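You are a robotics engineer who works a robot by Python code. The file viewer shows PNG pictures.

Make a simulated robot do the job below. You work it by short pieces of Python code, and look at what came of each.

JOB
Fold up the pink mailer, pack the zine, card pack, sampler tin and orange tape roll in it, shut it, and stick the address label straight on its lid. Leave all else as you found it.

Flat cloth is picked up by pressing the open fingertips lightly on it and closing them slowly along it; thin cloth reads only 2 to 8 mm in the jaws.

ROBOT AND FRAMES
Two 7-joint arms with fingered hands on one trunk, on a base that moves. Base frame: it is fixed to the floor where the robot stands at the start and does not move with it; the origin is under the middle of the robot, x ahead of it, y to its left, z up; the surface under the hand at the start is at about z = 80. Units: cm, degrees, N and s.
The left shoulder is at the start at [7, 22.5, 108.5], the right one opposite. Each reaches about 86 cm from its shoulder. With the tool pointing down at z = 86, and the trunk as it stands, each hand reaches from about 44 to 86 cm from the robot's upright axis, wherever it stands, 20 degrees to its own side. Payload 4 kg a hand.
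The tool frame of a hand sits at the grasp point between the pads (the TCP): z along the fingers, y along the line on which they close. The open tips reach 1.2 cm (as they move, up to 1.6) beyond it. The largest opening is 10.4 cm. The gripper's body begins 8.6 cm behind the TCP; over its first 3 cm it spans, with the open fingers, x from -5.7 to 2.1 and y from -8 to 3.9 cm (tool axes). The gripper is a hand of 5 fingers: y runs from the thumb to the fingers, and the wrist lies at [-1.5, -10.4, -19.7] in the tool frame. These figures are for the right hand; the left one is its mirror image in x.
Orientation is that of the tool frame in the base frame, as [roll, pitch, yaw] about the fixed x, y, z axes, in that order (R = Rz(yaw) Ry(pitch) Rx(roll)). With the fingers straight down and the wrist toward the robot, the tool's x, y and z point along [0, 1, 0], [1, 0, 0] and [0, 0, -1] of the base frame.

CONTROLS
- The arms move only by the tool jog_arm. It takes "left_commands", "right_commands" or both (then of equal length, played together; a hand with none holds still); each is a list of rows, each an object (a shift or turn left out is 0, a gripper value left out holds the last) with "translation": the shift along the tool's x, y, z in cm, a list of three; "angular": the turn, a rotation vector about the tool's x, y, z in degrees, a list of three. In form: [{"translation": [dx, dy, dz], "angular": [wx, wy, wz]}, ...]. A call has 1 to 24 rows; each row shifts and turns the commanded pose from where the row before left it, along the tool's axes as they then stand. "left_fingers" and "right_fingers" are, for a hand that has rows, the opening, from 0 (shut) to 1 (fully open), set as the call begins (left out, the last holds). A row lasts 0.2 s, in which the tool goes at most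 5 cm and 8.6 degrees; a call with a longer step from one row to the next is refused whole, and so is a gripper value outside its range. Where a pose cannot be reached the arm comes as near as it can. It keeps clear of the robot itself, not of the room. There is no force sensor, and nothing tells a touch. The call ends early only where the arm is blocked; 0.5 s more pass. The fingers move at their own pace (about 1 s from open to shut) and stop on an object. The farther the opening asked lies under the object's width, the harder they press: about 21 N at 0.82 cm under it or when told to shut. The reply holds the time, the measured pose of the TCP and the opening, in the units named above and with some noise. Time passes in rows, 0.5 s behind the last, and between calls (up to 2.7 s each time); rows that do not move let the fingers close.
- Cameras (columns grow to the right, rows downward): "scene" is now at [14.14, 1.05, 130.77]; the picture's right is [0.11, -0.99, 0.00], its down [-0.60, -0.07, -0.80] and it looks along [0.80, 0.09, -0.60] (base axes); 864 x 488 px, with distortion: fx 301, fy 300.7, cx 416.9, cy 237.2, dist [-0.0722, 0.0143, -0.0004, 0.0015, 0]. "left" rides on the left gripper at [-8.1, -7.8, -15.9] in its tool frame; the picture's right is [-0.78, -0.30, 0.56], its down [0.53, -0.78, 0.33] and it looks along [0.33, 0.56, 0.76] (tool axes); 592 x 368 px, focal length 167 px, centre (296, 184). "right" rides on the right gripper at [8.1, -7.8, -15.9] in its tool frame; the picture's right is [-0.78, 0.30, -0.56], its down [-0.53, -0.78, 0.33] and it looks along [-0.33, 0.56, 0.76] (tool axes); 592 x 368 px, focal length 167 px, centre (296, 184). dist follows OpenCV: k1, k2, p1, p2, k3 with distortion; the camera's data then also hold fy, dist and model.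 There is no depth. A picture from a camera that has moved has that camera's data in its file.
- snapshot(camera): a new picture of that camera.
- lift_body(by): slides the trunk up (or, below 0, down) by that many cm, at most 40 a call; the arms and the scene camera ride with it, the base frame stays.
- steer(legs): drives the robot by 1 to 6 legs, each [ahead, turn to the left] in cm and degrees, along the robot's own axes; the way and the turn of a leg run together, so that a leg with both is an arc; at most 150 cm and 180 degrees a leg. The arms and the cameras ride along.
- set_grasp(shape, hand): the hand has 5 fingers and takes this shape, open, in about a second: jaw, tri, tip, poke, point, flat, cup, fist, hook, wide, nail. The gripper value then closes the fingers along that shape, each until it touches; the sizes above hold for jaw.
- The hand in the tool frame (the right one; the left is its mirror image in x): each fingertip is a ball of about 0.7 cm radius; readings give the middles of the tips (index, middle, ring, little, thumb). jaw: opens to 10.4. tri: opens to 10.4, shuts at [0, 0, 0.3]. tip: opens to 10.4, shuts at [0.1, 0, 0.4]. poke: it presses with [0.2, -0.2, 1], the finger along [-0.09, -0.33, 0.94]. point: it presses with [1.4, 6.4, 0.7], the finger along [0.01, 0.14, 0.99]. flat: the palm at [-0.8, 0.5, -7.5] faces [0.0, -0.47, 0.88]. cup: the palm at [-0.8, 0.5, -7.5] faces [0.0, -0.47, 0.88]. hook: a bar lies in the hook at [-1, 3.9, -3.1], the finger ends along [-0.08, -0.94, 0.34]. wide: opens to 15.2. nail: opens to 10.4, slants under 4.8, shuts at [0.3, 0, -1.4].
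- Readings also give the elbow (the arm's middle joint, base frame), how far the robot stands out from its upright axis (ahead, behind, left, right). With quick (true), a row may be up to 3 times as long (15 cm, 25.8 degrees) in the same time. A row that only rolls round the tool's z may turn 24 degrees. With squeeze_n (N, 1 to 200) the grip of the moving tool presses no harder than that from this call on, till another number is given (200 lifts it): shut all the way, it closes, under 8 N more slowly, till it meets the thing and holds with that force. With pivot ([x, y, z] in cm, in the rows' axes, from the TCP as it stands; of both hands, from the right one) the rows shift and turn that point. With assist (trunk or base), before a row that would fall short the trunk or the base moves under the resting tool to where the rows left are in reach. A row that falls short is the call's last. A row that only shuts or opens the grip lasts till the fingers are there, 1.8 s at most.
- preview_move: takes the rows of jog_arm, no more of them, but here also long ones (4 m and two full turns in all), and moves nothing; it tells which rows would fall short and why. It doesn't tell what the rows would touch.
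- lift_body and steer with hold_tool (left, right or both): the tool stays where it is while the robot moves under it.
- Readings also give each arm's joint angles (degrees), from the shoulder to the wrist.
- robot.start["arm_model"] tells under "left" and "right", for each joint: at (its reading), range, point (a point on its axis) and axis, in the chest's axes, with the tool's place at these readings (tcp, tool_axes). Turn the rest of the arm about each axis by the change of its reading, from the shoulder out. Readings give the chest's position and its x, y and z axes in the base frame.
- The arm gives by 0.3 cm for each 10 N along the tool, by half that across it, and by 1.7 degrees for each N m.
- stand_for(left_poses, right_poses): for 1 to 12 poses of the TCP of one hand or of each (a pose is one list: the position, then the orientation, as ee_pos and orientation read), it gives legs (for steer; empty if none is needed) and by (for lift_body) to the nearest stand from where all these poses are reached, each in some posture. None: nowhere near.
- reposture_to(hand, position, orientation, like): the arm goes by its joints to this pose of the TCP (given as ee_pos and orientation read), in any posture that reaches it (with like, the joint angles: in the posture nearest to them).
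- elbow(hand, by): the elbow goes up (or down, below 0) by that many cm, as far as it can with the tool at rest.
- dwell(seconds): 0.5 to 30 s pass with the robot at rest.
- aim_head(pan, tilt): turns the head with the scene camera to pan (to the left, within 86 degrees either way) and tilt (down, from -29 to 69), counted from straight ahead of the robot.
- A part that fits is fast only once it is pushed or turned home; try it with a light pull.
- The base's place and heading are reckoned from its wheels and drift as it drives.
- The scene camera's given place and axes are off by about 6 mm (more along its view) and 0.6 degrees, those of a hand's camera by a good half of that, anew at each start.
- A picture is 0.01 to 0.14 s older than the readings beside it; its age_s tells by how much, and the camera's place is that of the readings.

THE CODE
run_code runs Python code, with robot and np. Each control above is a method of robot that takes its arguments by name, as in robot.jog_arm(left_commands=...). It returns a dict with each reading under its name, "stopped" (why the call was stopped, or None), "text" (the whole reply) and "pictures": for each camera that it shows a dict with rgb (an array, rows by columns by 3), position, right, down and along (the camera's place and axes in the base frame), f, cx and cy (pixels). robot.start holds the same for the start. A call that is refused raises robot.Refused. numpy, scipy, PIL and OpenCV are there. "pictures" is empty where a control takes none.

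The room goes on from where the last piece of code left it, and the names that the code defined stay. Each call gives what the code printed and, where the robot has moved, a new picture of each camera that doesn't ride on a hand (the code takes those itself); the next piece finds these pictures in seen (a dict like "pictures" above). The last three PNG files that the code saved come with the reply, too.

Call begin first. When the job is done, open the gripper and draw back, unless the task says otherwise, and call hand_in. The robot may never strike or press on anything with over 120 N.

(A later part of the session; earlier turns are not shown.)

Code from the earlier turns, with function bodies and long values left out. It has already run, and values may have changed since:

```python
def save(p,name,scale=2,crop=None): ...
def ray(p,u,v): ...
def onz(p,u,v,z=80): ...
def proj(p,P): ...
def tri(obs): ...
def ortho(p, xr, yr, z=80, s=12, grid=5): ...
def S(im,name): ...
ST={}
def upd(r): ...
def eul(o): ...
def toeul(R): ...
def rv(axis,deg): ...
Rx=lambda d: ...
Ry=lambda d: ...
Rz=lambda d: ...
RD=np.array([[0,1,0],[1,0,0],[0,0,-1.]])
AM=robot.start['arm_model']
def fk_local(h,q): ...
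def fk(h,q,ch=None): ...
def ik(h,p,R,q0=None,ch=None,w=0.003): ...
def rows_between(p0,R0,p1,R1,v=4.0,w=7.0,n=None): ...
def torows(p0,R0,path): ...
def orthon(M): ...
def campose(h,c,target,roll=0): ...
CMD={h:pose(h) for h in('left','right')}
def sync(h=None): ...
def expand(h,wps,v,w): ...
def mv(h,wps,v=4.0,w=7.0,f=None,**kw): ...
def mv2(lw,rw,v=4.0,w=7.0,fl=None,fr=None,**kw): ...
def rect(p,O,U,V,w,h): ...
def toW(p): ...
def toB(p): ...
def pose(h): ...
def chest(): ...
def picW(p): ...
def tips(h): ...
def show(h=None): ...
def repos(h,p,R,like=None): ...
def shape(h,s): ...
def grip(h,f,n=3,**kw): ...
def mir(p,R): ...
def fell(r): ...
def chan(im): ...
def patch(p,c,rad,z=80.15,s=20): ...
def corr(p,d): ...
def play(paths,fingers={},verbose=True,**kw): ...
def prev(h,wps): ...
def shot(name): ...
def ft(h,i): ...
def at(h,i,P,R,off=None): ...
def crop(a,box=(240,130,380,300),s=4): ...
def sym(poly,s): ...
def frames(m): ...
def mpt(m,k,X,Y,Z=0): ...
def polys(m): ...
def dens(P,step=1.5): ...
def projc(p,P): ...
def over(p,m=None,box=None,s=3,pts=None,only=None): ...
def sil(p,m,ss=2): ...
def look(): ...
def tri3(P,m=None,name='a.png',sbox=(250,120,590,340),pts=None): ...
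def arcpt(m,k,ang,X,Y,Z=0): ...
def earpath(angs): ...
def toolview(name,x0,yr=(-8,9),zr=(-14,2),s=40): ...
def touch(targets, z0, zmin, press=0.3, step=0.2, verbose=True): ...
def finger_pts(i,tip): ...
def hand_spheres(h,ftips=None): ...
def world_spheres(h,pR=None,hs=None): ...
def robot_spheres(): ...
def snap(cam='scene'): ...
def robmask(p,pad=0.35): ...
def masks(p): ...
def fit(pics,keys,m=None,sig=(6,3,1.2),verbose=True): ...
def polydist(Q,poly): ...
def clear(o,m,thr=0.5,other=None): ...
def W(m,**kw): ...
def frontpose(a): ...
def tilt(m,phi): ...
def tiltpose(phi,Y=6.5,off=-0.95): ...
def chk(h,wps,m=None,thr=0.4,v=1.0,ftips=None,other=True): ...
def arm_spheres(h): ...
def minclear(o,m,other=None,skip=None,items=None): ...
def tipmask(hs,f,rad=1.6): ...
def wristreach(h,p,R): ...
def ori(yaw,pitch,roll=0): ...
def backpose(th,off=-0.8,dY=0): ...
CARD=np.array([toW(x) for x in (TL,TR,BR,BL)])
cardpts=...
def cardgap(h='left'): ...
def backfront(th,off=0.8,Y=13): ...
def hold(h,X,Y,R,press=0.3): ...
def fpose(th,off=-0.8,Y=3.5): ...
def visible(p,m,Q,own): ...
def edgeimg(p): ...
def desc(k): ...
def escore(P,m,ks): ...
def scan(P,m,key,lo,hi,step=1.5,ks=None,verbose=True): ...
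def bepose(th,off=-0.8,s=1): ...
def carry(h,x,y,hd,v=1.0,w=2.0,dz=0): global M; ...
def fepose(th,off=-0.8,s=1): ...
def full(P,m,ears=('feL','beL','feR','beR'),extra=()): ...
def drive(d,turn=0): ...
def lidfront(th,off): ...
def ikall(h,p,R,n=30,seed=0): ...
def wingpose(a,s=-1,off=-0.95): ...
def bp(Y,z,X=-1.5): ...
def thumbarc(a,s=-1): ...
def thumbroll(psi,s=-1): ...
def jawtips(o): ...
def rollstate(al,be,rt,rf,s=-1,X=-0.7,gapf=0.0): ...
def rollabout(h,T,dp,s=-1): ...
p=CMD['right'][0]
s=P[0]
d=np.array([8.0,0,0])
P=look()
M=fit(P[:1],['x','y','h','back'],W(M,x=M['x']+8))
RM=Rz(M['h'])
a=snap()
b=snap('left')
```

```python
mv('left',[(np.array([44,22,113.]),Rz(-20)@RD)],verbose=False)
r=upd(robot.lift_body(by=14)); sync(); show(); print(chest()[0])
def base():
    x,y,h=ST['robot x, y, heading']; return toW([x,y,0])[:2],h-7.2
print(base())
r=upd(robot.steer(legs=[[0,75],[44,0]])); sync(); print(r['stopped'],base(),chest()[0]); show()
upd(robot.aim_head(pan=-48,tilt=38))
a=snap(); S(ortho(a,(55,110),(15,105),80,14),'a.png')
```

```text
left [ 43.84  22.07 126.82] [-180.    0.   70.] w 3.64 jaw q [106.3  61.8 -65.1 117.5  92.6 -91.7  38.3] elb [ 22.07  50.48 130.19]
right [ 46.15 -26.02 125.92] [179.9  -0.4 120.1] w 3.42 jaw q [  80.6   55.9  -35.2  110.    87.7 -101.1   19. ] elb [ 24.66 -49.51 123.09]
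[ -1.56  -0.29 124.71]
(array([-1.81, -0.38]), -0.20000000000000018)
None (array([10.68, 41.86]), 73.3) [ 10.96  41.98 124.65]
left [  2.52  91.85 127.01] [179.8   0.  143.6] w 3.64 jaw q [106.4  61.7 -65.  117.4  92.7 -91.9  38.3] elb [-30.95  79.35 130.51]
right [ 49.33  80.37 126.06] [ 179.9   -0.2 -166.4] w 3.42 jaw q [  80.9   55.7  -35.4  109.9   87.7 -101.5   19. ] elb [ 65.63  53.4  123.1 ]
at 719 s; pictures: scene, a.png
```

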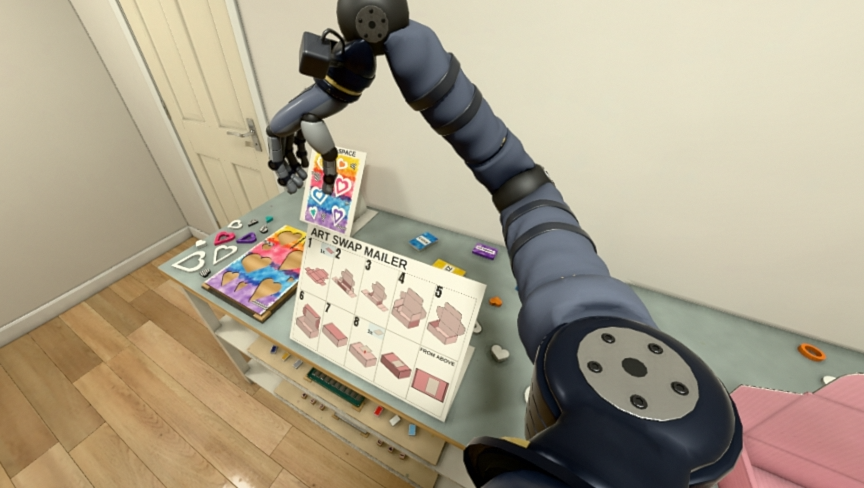

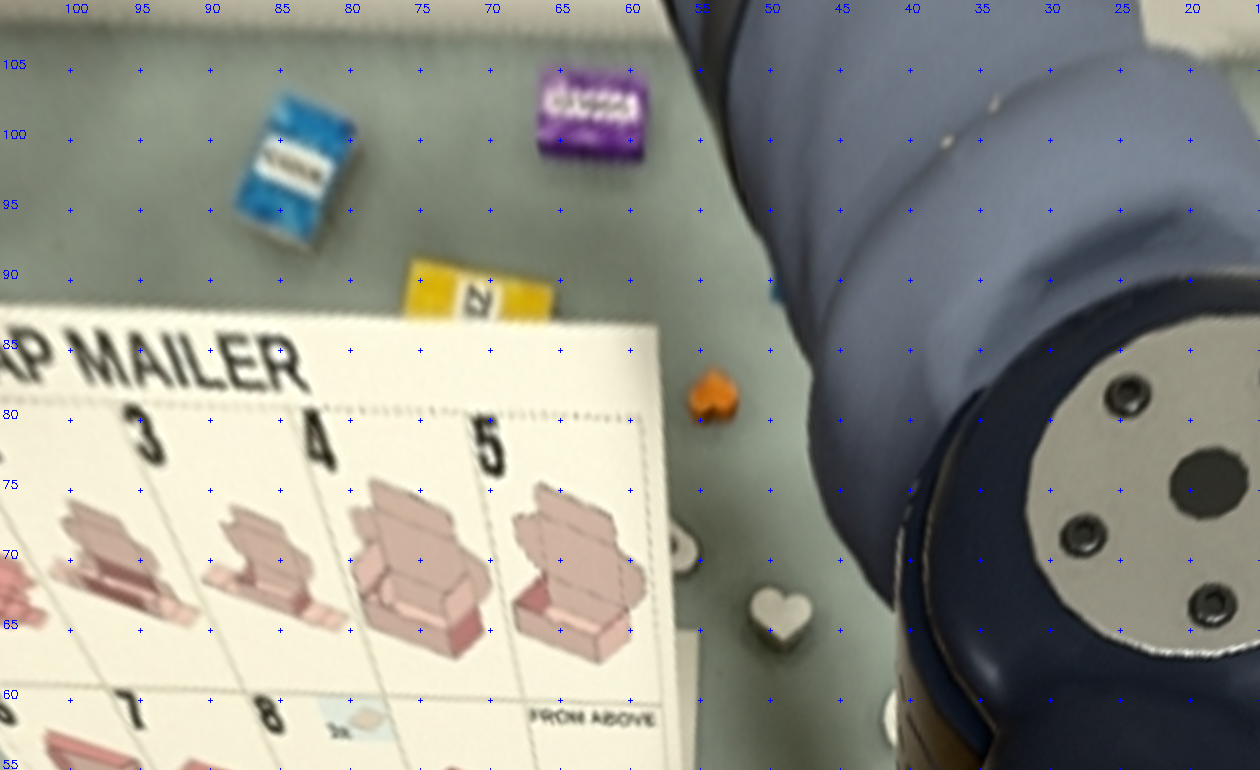

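```python
CARD0=CARD.copy()
def setcard(sh):
    global CARD,cardpts
    CARD=CARD0+np.r_[sh,0]
    cardpts=np.array([CARD[2]+(CARD[1]-CARD[2])*a+(CARD[3]-CARD[2])*b for a in np.linspace(0,1,16) for b in np.linspace(0,1,21)])
print(onz(a,486,284,106.6),onz(a,445,421,80.5),CARD0[1],CARD0[2])
setcard(onz(a,486,284,106.6)[:2]-CARD0[1][:2])
def upper_spheres(h):
    c,C=chest(); sh=c+C@[7,22.5 if h=='left' else -22.5,0]; e=toW(ST[h+'_elbow'])
    return np.array([[*(sh+(e-sh)*t),5.8,8] for t in np.linspace(0,1,12)])
def cardgap(h='left'):
    o=np.vstack([world_spheres(h),arm_spheres(h),upper_spheres(h)]); return round(float((np.linalg.norm(o[:,None,:3]-cardpts[None],axis=-1).min(1)-o[:,3]).min()),1)
grip('right',1.0,verbose=False)
w=[(np.array([72,70,118.]),Rz(60)@RD),(np.array([88,62,104.]),Rz(45)@RD)]
print(prev('right',w)); mv('right',w); show('right'); print(cardgap('right'))
v1=snap('right'); save(v1,'a.png',2.5)
```

```text
[ 60.71  55.31 106.6 ] [45.81 55.55 80.5 ] [ 58.01  57.06 106.6 ] [43.11 56.82 80.51]
every row is in reach
right at [ 88.09  62.18 104.  ] [-179.6    0.2  135.1] err [0.09 0.18 0.  ] [-0.4  0.1  0.1] w 10.32
right [ 88.09  62.18 104.  ] [-179.6    0.2  135.1] w 10.32 jaw q [ 49.3 104.5 -61.7  88.5  88.  -43.6  19.6] elb [ 64.13  28.97 129.31]
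18.7
at 725 s; pictures: scene, a.png
```

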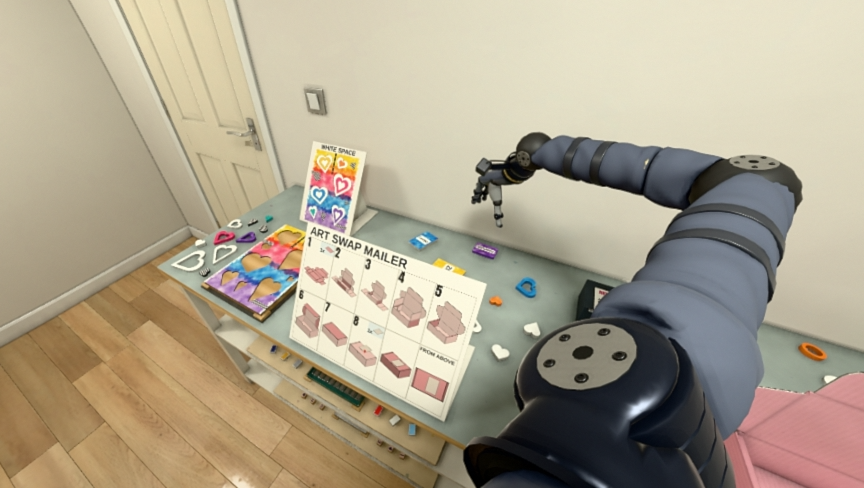

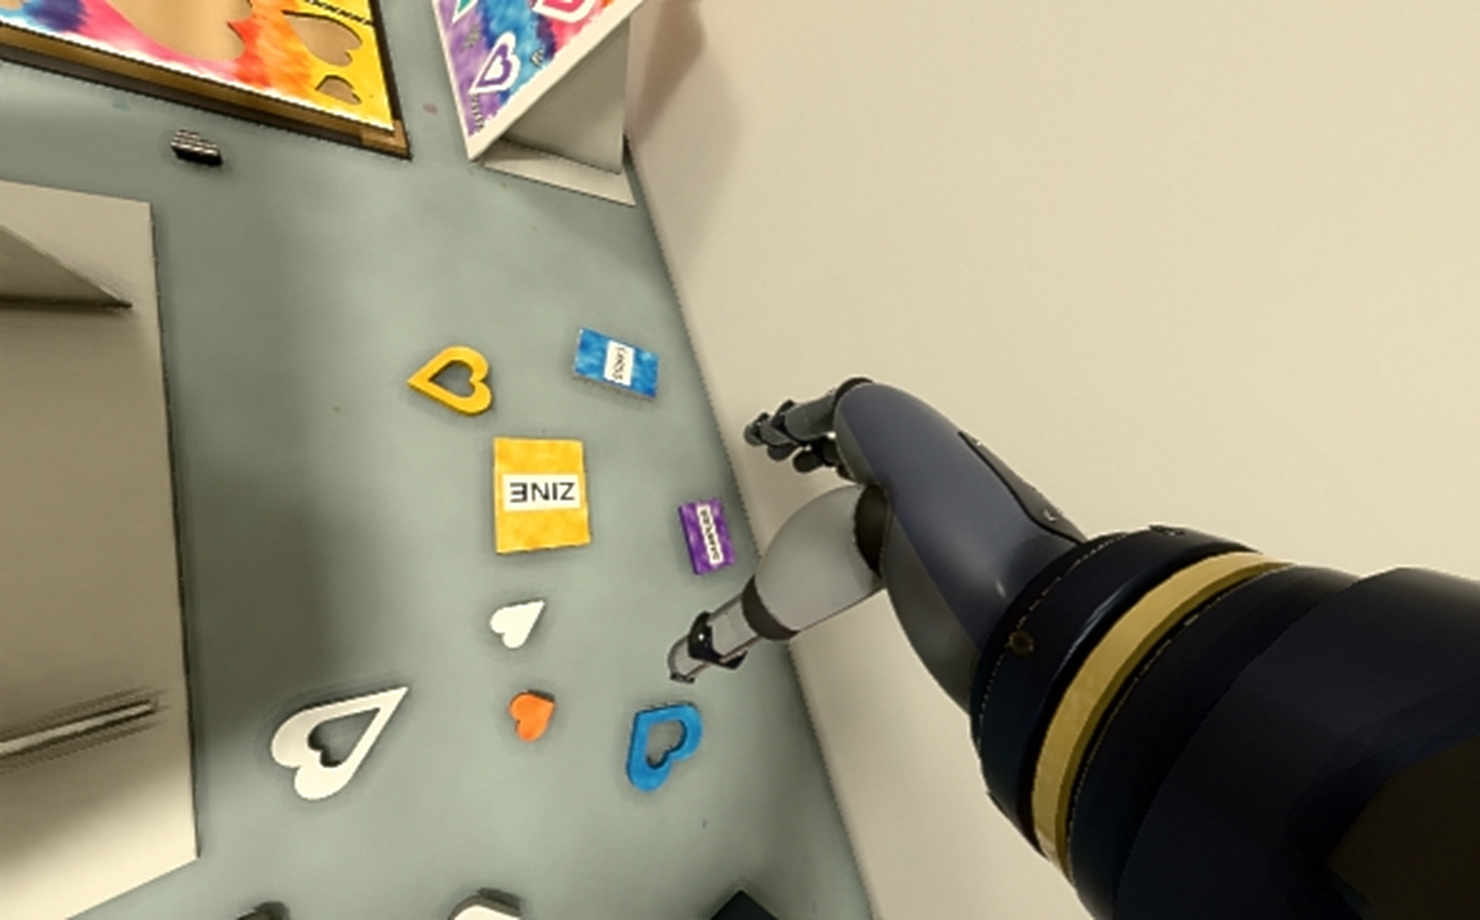

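```python
mv('right',[(np.array([89,57,88.]),Rz(70)@RD)],v=3); print(cardgap('right')); v2=snap('right')
w=[(np.array([95,76,92.]),Rz(70)@RD)]; print(prev('right',w)); mv('right',w,v=3); print(cardgap('right')); v3=snap('right'); show('right')
S(np.hstack([ortho(v,(76,109),(55,92),80,16) for v in(v1,v2,v3)]),'a.png')
save(v2,'b.png',5,(120,40,380,260)); save(v3,'c.png',5,(120,100,380,360))
```

```text
right at [89.11 57.03 87.94] [-179.8    0.   160. ] err [ 0.11  0.03 -0.06] [-0.2  0.1 -0. ] w 10.32
15.7
every row is in reach
right at [95.01 75.97 91.8 ] [-179.8   -0.1  160.1] err [ 0.01 -0.03 -0.2 ] [-0.2  0.2  0.1] w 10.32
6.2
right [95.01 75.97 91.8 ] [-179.8   -0.1  160.1] w 10.32 jaw q [ 71.2  53.  -86.    6.5 131.3 -54.1 -58.2] elb [ 64.69  54.64 117.89]
at 729 s; pictures: scene, a.png, b.png, c.png
```

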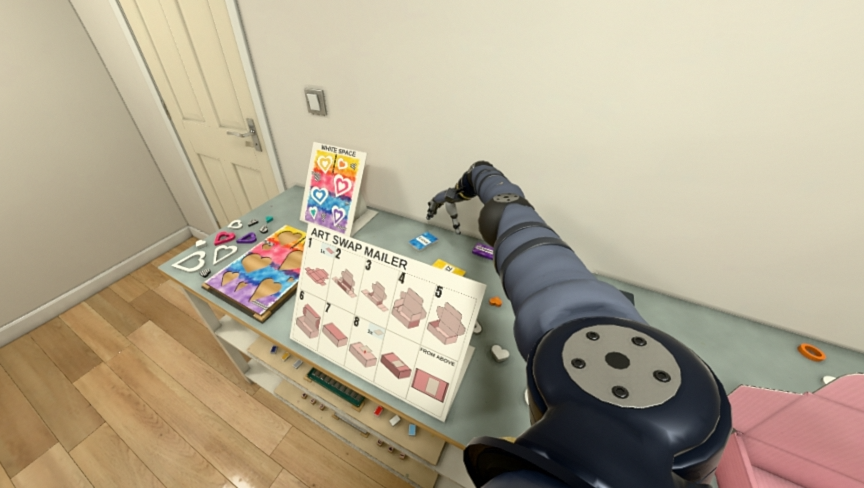

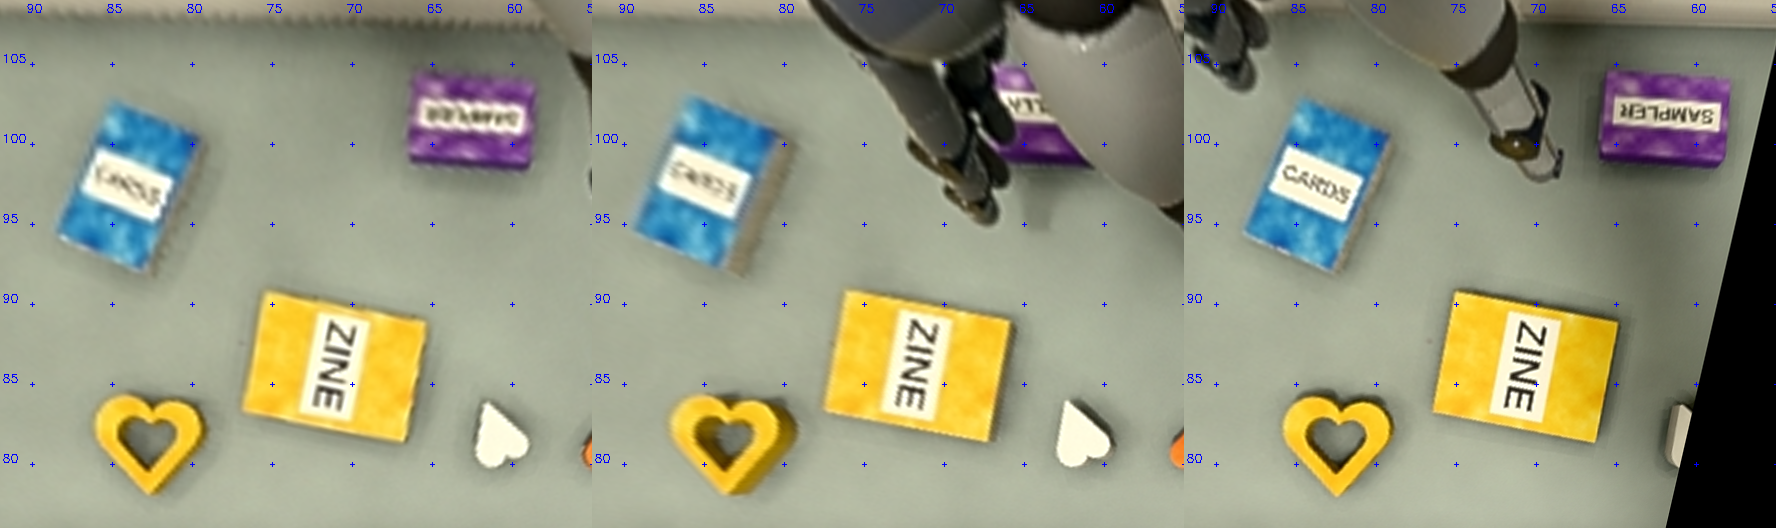

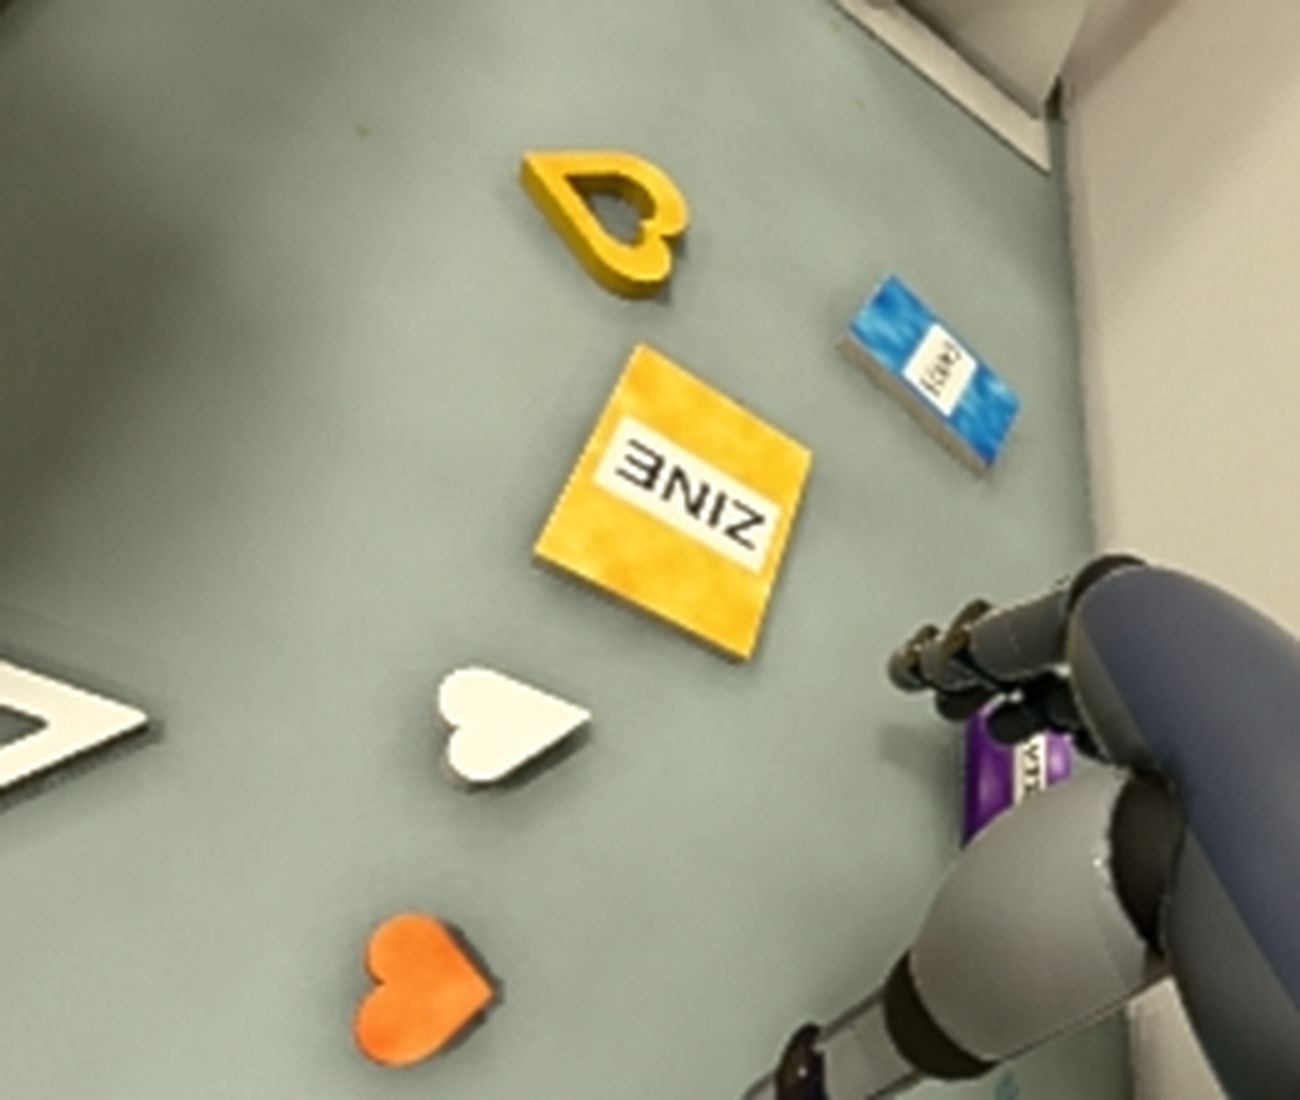

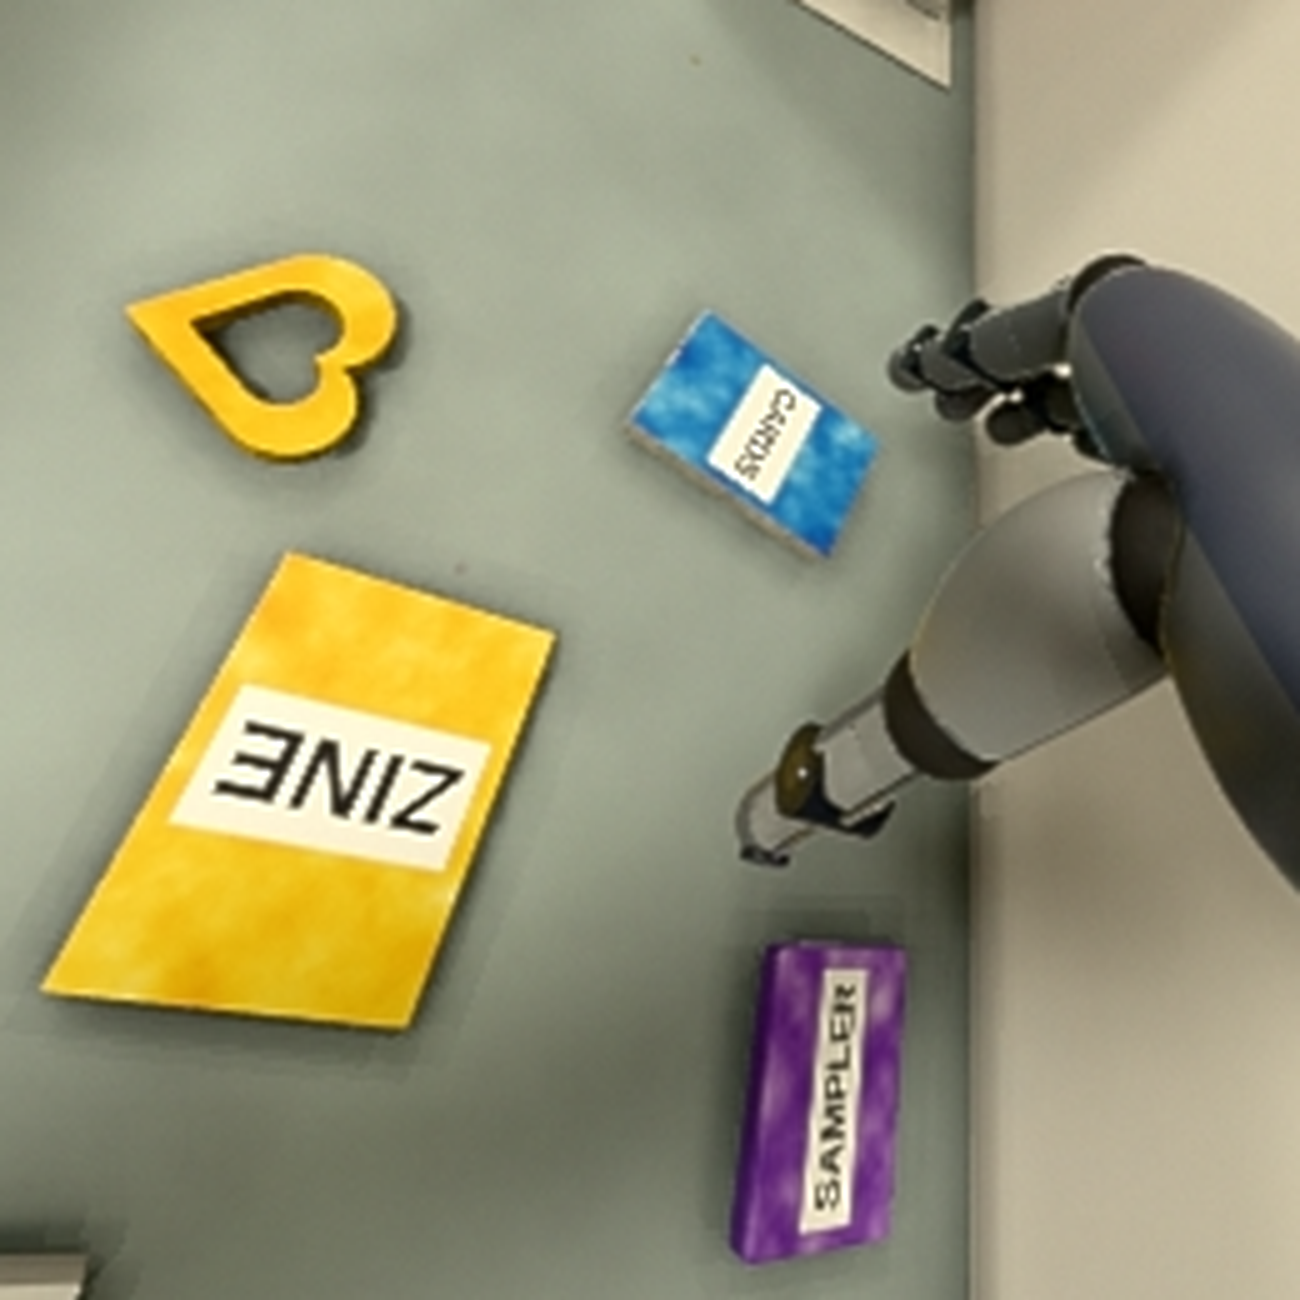

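```python
P=look()
save(P[0],'a.png',1.5); save(P[2],'b.png',2)
show('right'); show('left'); print(base(), chest())
print(M)
```

```text
right [95.01 75.97 91.8 ] [-179.8   -0.1  160.1] w 10.32 jaw q [ 71.2  53.  -86.    6.5 131.3 -54.1 -58.2] elb [ 64.69  54.64 117.89]
left [  2.59  91.97 126.91] [179.8   0.  143.6] w 3.64 jaw q [106.4  61.7 -65.  117.4  92.7 -91.8  38.3] elb [-30.95  79.09 130.35]
(array([10.68, 41.86]), 73.3) (array([ 11.  ,  42.14, 124.79]), array([[ 0.29, -0.96,  0.  ],
       [ 0.96,  0.29, -0.  ],
       [ 0.  ,  0.  ,  1.  ]]))
{'x': 54.669524332467525, 'y': -4.570734111757761, 'h': 0.08519170577873815, 'z': 80.15, 'rx': 0, 'ry': 0, 'front': 86.0, 'back': 88.57862965426698, 'lid': -3.9770943743160254, 'tuck': 0.0, 'feL': 90, 'beL': 90, 'oL': 88.56333788914401, 'sL': 90, 'iL': 90, 'dL': 0.0, 'feR': 90, 'beR': 90, 'oR': 87.69215996971505, 'sR': 90, 'iR': 90, 'dR': 0.0}
at 729 s; pictures: a.png, b.png
```

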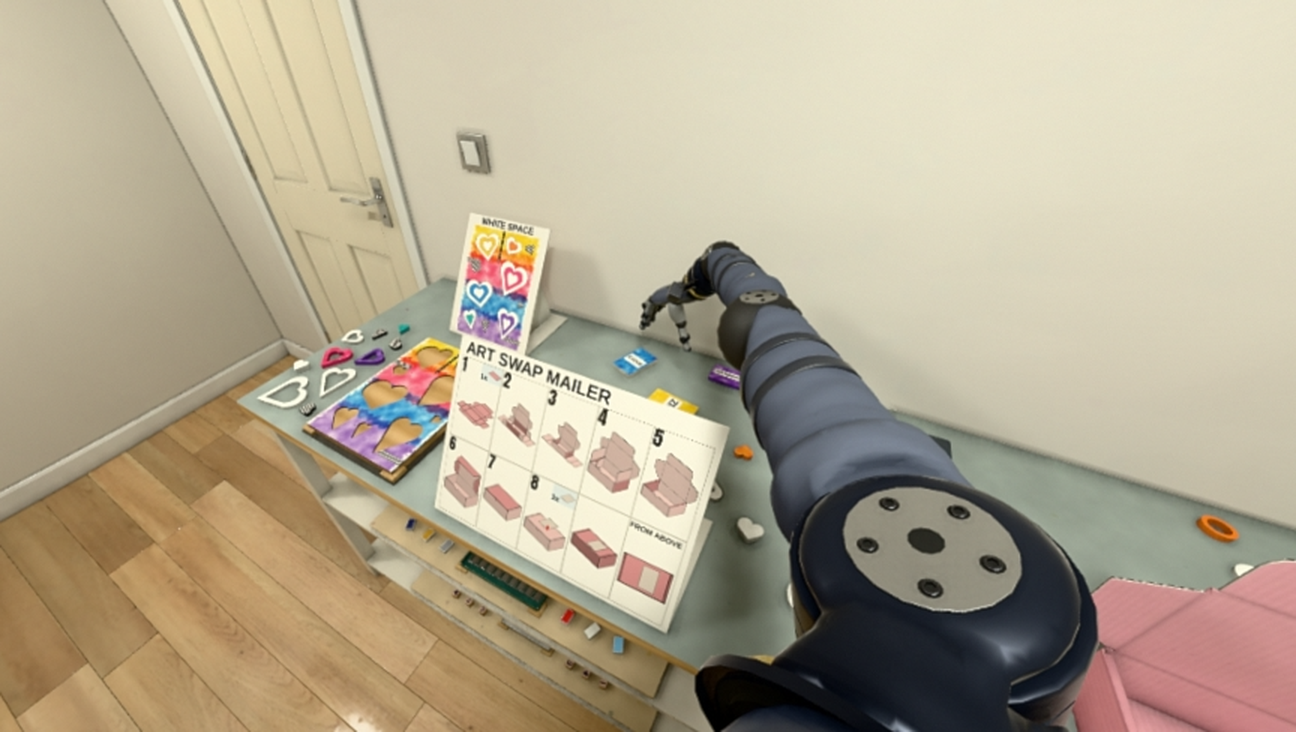

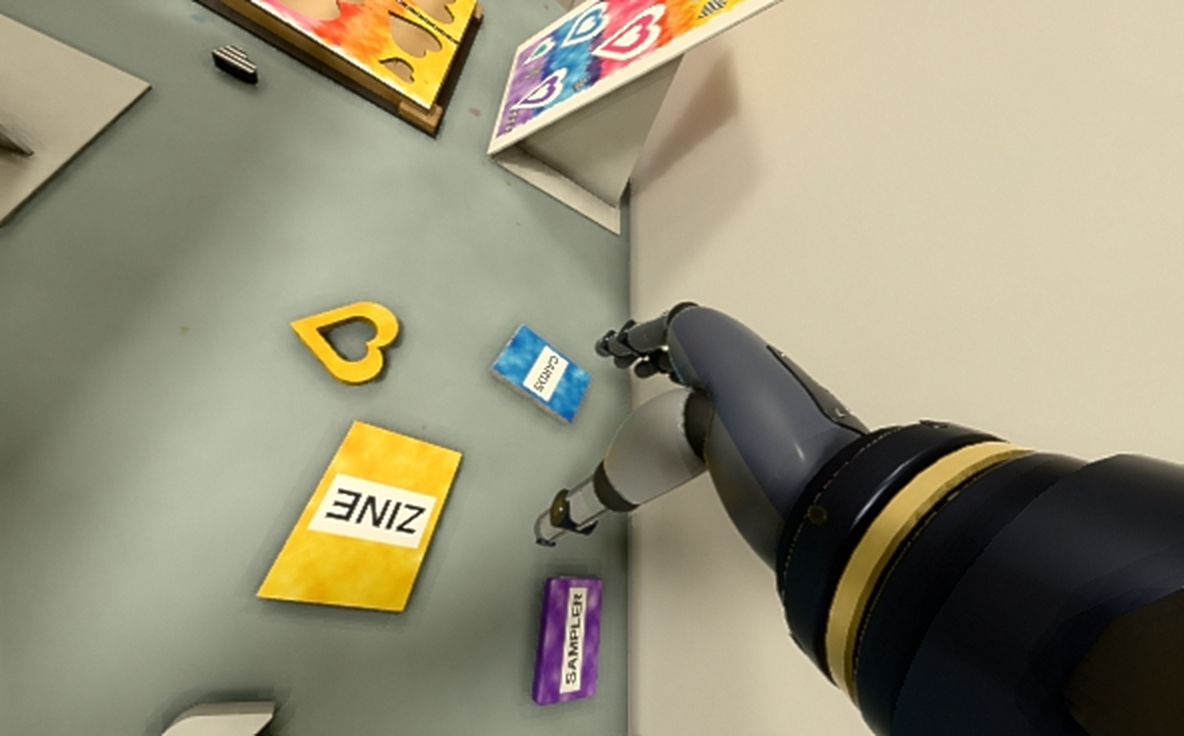

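```python
print(AM['right']['range'])
def chestat(x,y,hd,z): return (np.array([x+0.2,y+0.2,z]),Rz(hd))
def armgap(h,q,ch=None,hs=None):
    ch=ch or chest(); p,R,pts=fk(h,q,ch); c,C=ch
    sh=c+C@[7,22.5 if h=='left' else -22.5,0]; e=pts[3]; w=p+R@np.array([1.5 if h=='left' else -1.5,-10.4,-19.7])
    o=np.vstack([np.array([[*(sh+(e-sh)*t),5.8,8] for t in np.linspace(0,1,12)]),np.array([[*(w+(e-w)*t),4.0+t,8] for t in np.linspace(0,1,14)]),world_spheres(h,(p,R),hs)])
    return round(float((np.linalg.norm(o[:,None,:3]-cardpts[None],axis=-1).min(1)-o[:,3]).min()),1), round(float((107.3-o[:,0]-o[:,3]).min()),1)
def sols(h,p,R,ch=None,n=24,top=5):
    rg=np.array(AM[h]['range']); rng=np.random.RandomState(0); out=[]; mid=rg.mean(1); half=(rg[:,1]-rg[:,0])/2
    for i in range(n):
        q,e=ik(h,np.array(p,float),R,rng.uniform(rg[:,0]*.7,rg[:,1]*.7),ch)
        if e<0.1: out.append((round(float((half-abs(q-mid)).min())),q.round().tolist(),fk(h,q,ch)[2][3].round().tolist(),armgap(h,q,ch)))
    return sorted(out,key=lambda x:-x[0])[:top]
for nm,p,yaw in [('zine',[86.1,70.9,81.2],-10.5),('zine',[86.1,70.9,81.2],79.5),('cards',[97,83.3,81.2],68),('cards',[97,83.3,81.2],-22),('tin',[100.3,62.4,81.2],87),('tin',[101.1,62.4,81.2],-3),('box',[56,-6.5,81.5],-90),('box',[56,-6.5,81.5],0)]:
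    R=Rz(yaw)@RD; q,e=ik('right',np.array(p),R); print(nm,yaw,round(wristreach('right',np.array(p),R),1),q.round(),round(e,2),fk('right',q)[2][3].round(),armgap('right',q))
    for s in sols('right',p,R,top=2): print('    ',s)
```

```text
[[-66.0, 170.0], [-23.0, 147.0], [-147.0, 147.0], [2.0, 144.0], [-164.0, 164.0], [-115.0, 115.0], [-172.0, 172.0]]
zine -10.5 55.6 [ 57.  66. -87.  67.  46. -63. 106.] 0.01 [ 66.  46. 117.] (5.4, 14.5)
     (48, [44.0, 65.0, -67.0, 67.0, 40.0, -67.0, 101.0], [66.0, 45.0, 114.0], (4.3, 14.5))
     (42, [29.0, 59.0, -38.0, 67.0, 28.0, -73.0, 92.0], [64.0, 44.0, 110.0], (2.8, 14.5))
zine 79.5 59.2 [ 51.  73. -87.  52. 142. -30. -61.] 0.0 [ 67.  42. 118.] (10.6, 15.1)
     (50, [53.0, 73.0, -90.0, 52.0, -36.0, 29.0, 118.0], [67.0, 42.0, 118.0], (10.6, 15.1))
     (50, [16.0, 46.0, 18.0, 52.0, 63.0, -62.0, -51.0], [60.0, 43.0, 104.0], (5.6, 15.1))
cards 68 71.5 [ 61.  45. -80.   7. 132. -36. -56.] 6.33 [ 62.  57. 113.] (0.9, 8.1)
cards -22 72.0 [  68.   34. -126.    7.   95.  -50.   86.] 6.79 [ 59.  62. 113.] (0.1, 8.1)
tin 87 71.5 [ 48.  61. -79.   7. 155. -57. -93.] 6.03 [ 65.  47. 113.] (5.9, 6.2)
tin -3 63.9 [  57.   51. -109.    5.  110.  -35.   41.] 0.26 [ 63.  53. 112.] (0.8, -0.8)
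     (17, [50.0, 41.0, 68.0, 19.0, -50.0, -41.0, 24.0], [62.0, 54.0, 110.0], (-1.7, -0.6))
     (17, [47.0, 56.0, -50.0, 19.0, -129.0, 41.0, -130.0], [64.0, 49.0, 112.0], (3.3, -0.6))
box -90 49.3 [ -34.   79. -112.   87.  134.   27.  127.] 0.01 [ 64.  28. 118.] (21.5, 37.8)
     (46, [118.0, 101.0, 101.0, 87.0, -43.0, -23.0, -62.0], [63.0, 26.0, 121.0], (23.0, 38.2))
     (38, [132.0, 100.0, 85.0, 87.0, -45.0, -25.0, -57.0], [64.0, 27.0, 120.0], (22.3, 37.9))
box 0 56.7 [-58.  57. -99.  63. 131.  84.  57.] 0.0 [ 55.  19. 114.] (26.2, 44.5)
     (21, [136.0, 126.0, 57.0, 63.0, -36.0, -89.0, -117.0], [55.0, 20.0, 111.0], (25.2, 44.5))
     (21, [-45.0, 0.0, 121.0, 63.0, 69.0, -71.0, -62.0], [29.0, 19.0, 102.0], (28.6, 44.5))
at 729 s; pictures: none, as the robot has not moved
```

```python
sync()
def step(h,p,R,v=3,w=7,**kw):
    t=prev(h,[(p,R)])
    if 'short' in t: print('PREV',t); return False
    r=mv(h,[(p,R)],v=v,w=w,verbose=False,**kw); show(h); print('   gap',cardgap(h)); return not r.get('bad')
ok=step('right',[88,70,93],Rz(55)@RD) and cardgap('right')>4 and step('right',[86,70,92],Rz(25)@RD) and cardgap('right')>4 and step('right',[86,70.5,90],Rz(-10.5)@RD)
z1=snap('right'); save(z1,'b.png',2)
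```

```text
right [87.95 70.14 93.27] [179.7   0.4 144.9] w 10.32 jaw q [  88.6   86.7 -110.1   75.1   88.7  -32.3   10.1] elb [ 67.2   36.14 123.89]
   gap 13.6
right [85.97 70.03 92.07] [179.9   0.1 114.5] w 10.32 jaw q [  86.6   85.  -108.9   86.1   53.2  -48.3   70.5] elb [ 67.03  37.12 123.56]
   gap 11.5
right [86.11 70.6  90.2 ] [179.9  -0.2  79.6] w 10.32 jaw q [  82.6   73.5 -107.9   78.4   52.9  -69.3  104.5] elb [ 67.45  43.87 122.75]
   gap 9.9
at 733 s; pictures: scene, b.png
```

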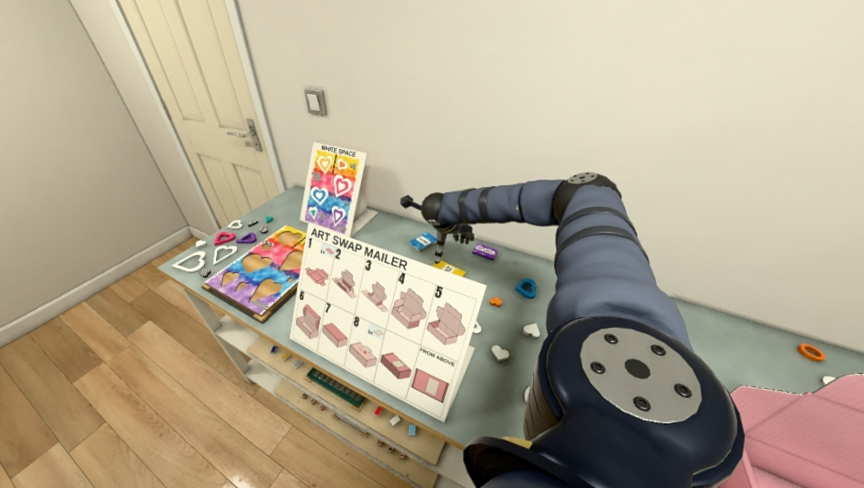

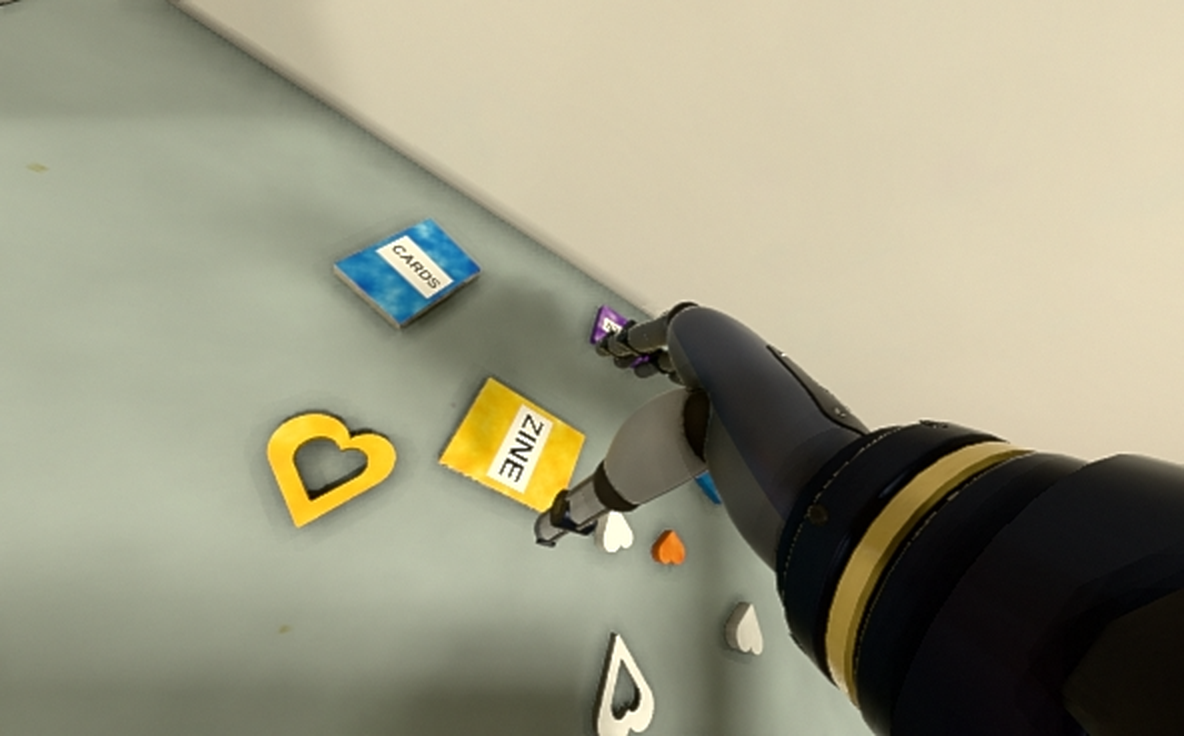

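```python
step('right',[86.1,70.9,84],Rz(-10.5)@RD)
z2=snap('right'); save(z2,'a.png',5,crop=(190,160,360,330))
im=np.hstack([ortho(p,(76,106),(56,90),80.4,16,2) for p in (z1,z2,P[2])]); S(im,'b.png')
```

```text
right [86.14 70.95 84.07] [179.8  -0.1  79.7] w 10.32 jaw q [  75.6   67.5 -110.5   70.5   53.1  -61.1  109. ] elb [ 67.04  47.22 120.89]
   gap 7.6
at 735 s; pictures: scene, a.png, b.png
```

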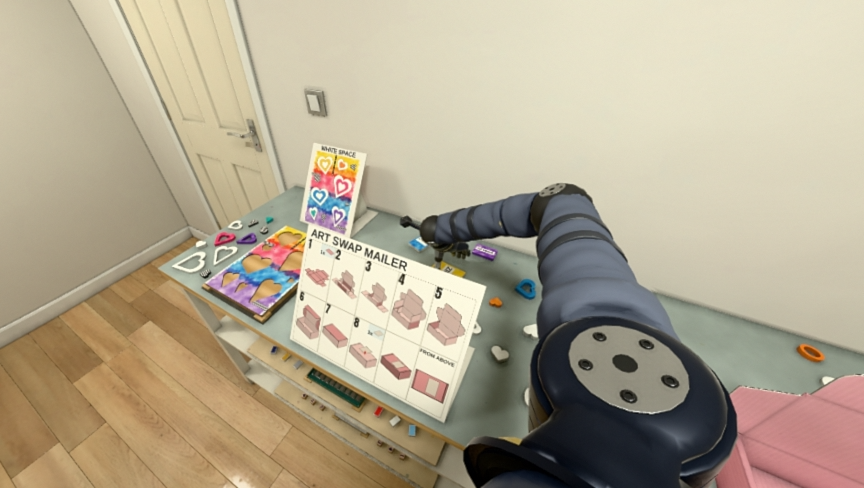

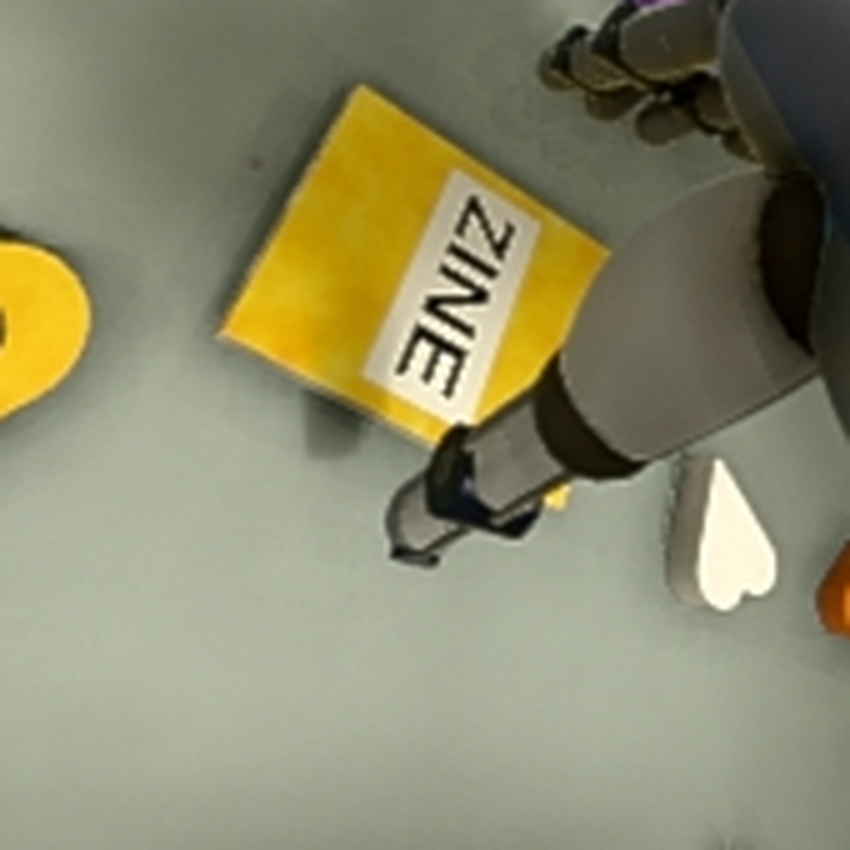

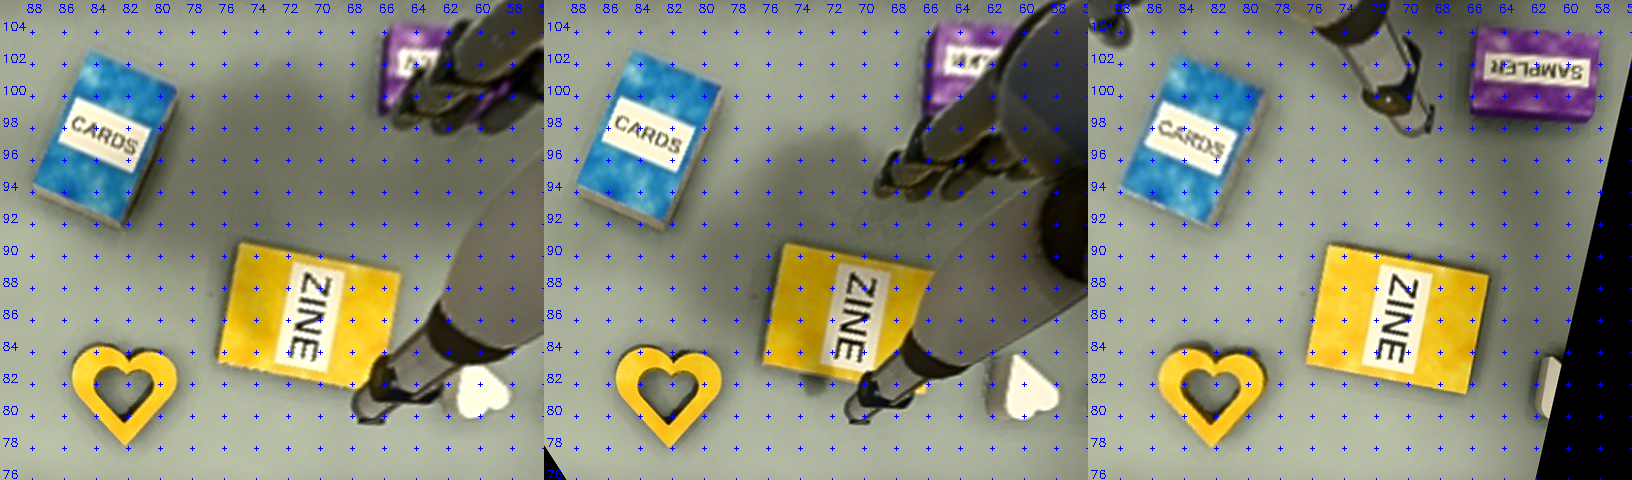

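```python
mv('right',[([86.1,70.9,85],None)],verbose=False)
shape('right','tri'); print(ST['right_fingertips'],ST['right_width'])
for f in (0.68,0.75,0.86):
    grip('right',f,3,verbose=False); print(f,ST['right_width'],ST['right_fingertips'])
```

```text
[[0.9, 5.76, 0.34], [-0.9, 5.9, 0.34], [-2.48, -0.76, -4.92], [-3.78, -0.99, -5.51], [0.02, -6.02, 0.19]] 10.32
0.68 7.33 [[0.91, 4.23, 0.41], [-0.84, 4.24, 0.36], [-2.51, -0.72, -5.57], [-3.58, -0.85, -6.1], [0.03, -4.31, 0.26]]
0.75 7.99 [[0.88, 4.56, 0.34], [-0.87, 4.54, 0.34], [-2.51, -0.72, -5.57], [-3.58, -0.85, -6.1], [0.01, -4.69, 0.32]]
0.86 9.1 [[0.95, 5.17, 0.45], [-1.01, 5.12, 0.45], [-2.51, -0.72, -5.57], [-3.58, -0.85, -6.1], [0.01, -5.27, 0.3]]
at 740 s; pictures: scene
```

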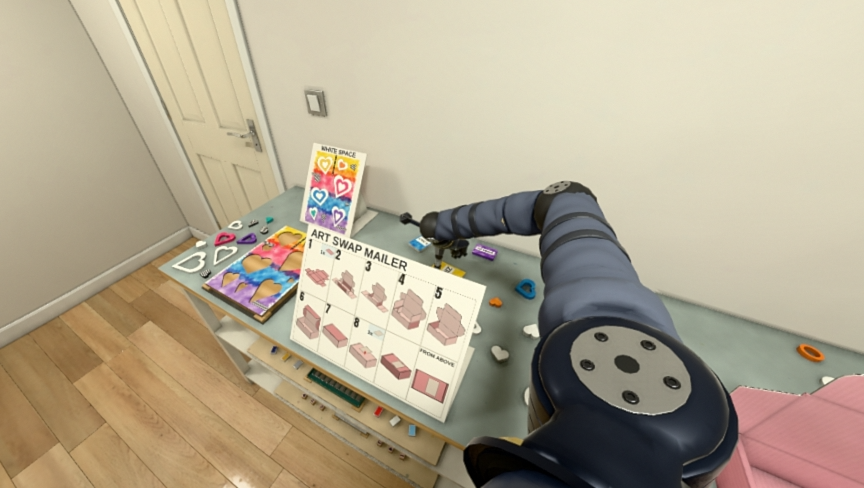

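```python
R=Rz(-10.5)@RD
def down(h,p,R,z0,zmin,press=0.15,dz=0.15):
    z=z0; mv(h,[([p[0],p[1],z],R)],v=1.5,verbose=False); b=pose(h)[0][2]-z; log=[]
    while z>zmin:
        z-=dz; mv(h,[([p[0],p[1],z],R)],v=1,verbose=False); e=pose(h)[0][2]-z-b; log.append((round(z,2),round(e,2),tips(h)[[0,1,4],2].round(2).tolist()))
        if e>press: break
    print(b); [print(l) for l in log]; return z
zc=down('right',[86.05,70.9],R,81.8,80.4)
z3=snap('right'); save(z3,'a.png',5,crop=(190,160,360,330))
```

```text
0.07000000000000739
(81.65, np.float64(0.14), [81.44, 81.44, 81.53])
(81.5, np.float64(-0.03), [81.12, 81.12, 81.21])
(81.35, np.float64(-0.02), [80.98, 80.98, 81.07])
(81.2, np.float64(0.05), [80.9, 80.9, 80.99])
(81.05, np.float64(0.06), [80.76, 80.76, 80.85])
(80.9, np.float64(0.19), [80.75, 80.74, 80.82])
at 744 s; pictures: scene, a.png
```

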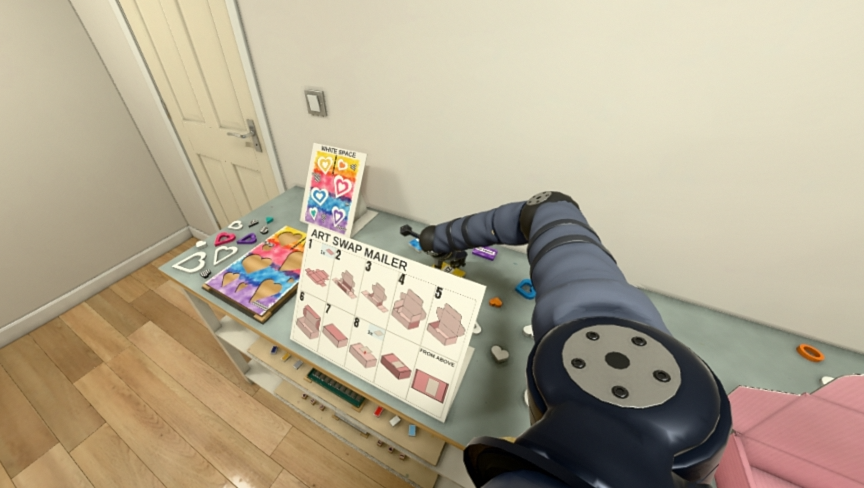

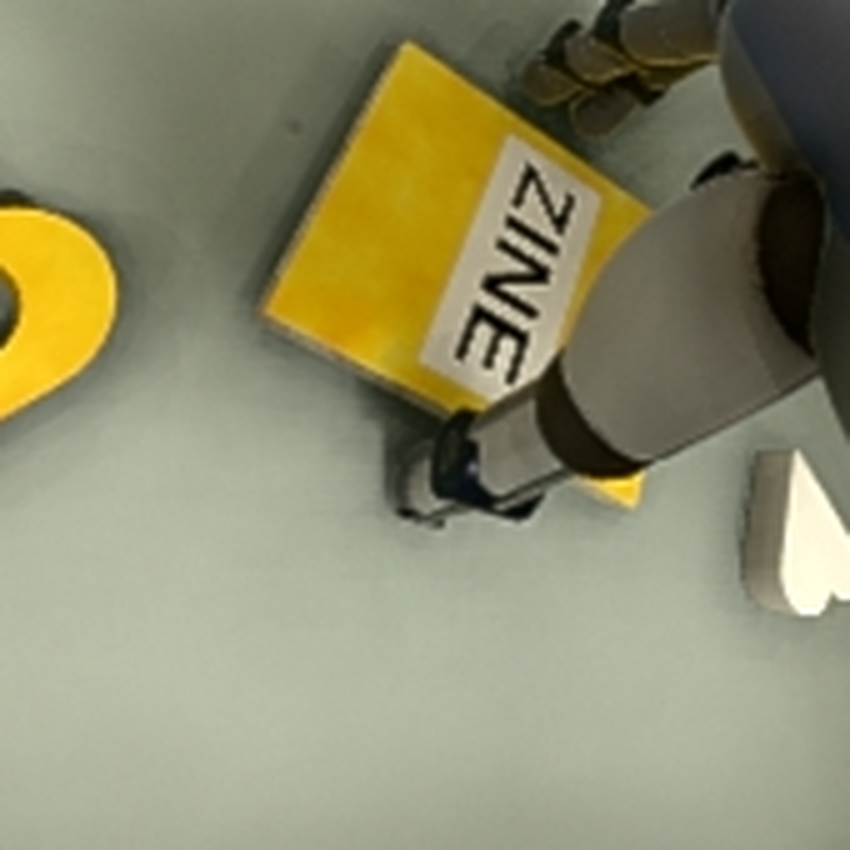

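```python
mv('right',[([86.05,70.9,80.97],R)],v=1,verbose=False)
grip('right',0.4,8,squeeze_n=6); print(ST['right_fingertips'],tips('right')[[0,1,4]].round(2))
mv('right',[([86.05,70.9,83.5],R)],v=0.5); print(ST['right_fingertips'])
z4=snap('right'); save(z4,'a.png',5,crop=(190,160,360,330))
```

```text
right at [86.04 71.02 81.16] [179.7  -0.1  79.2] err [-0.01  0.12  0.19] [ 0.  -0.3 -0.3] w 7.02
[[0.77, 4.05, 0.38], [-0.82, 4.16, 0.43], [-2.54, -0.62, -6.41], [-3.7, -0.79, -7.02], [-0.06, -4.5, 0.3]] [[90.16 71.01 80.8 ]
 [89.97 69.43 80.75]
 [81.61 71.8  80.84]]
right at [86.12 71.19 83.71] [179.8  -0.1  79.2] err [0.07 0.29 0.21] [ 0.1 -0.2 -0.3] w 6.93
[[0.77, 4.05, 0.38], [-0.82, 4.16, 0.43], [-2.55, -0.45, -6.51], [-3.78, -0.62, -7.03], [-0.06, -4.5, 0.3]]
at 748 s; pictures: scene, a.png
```

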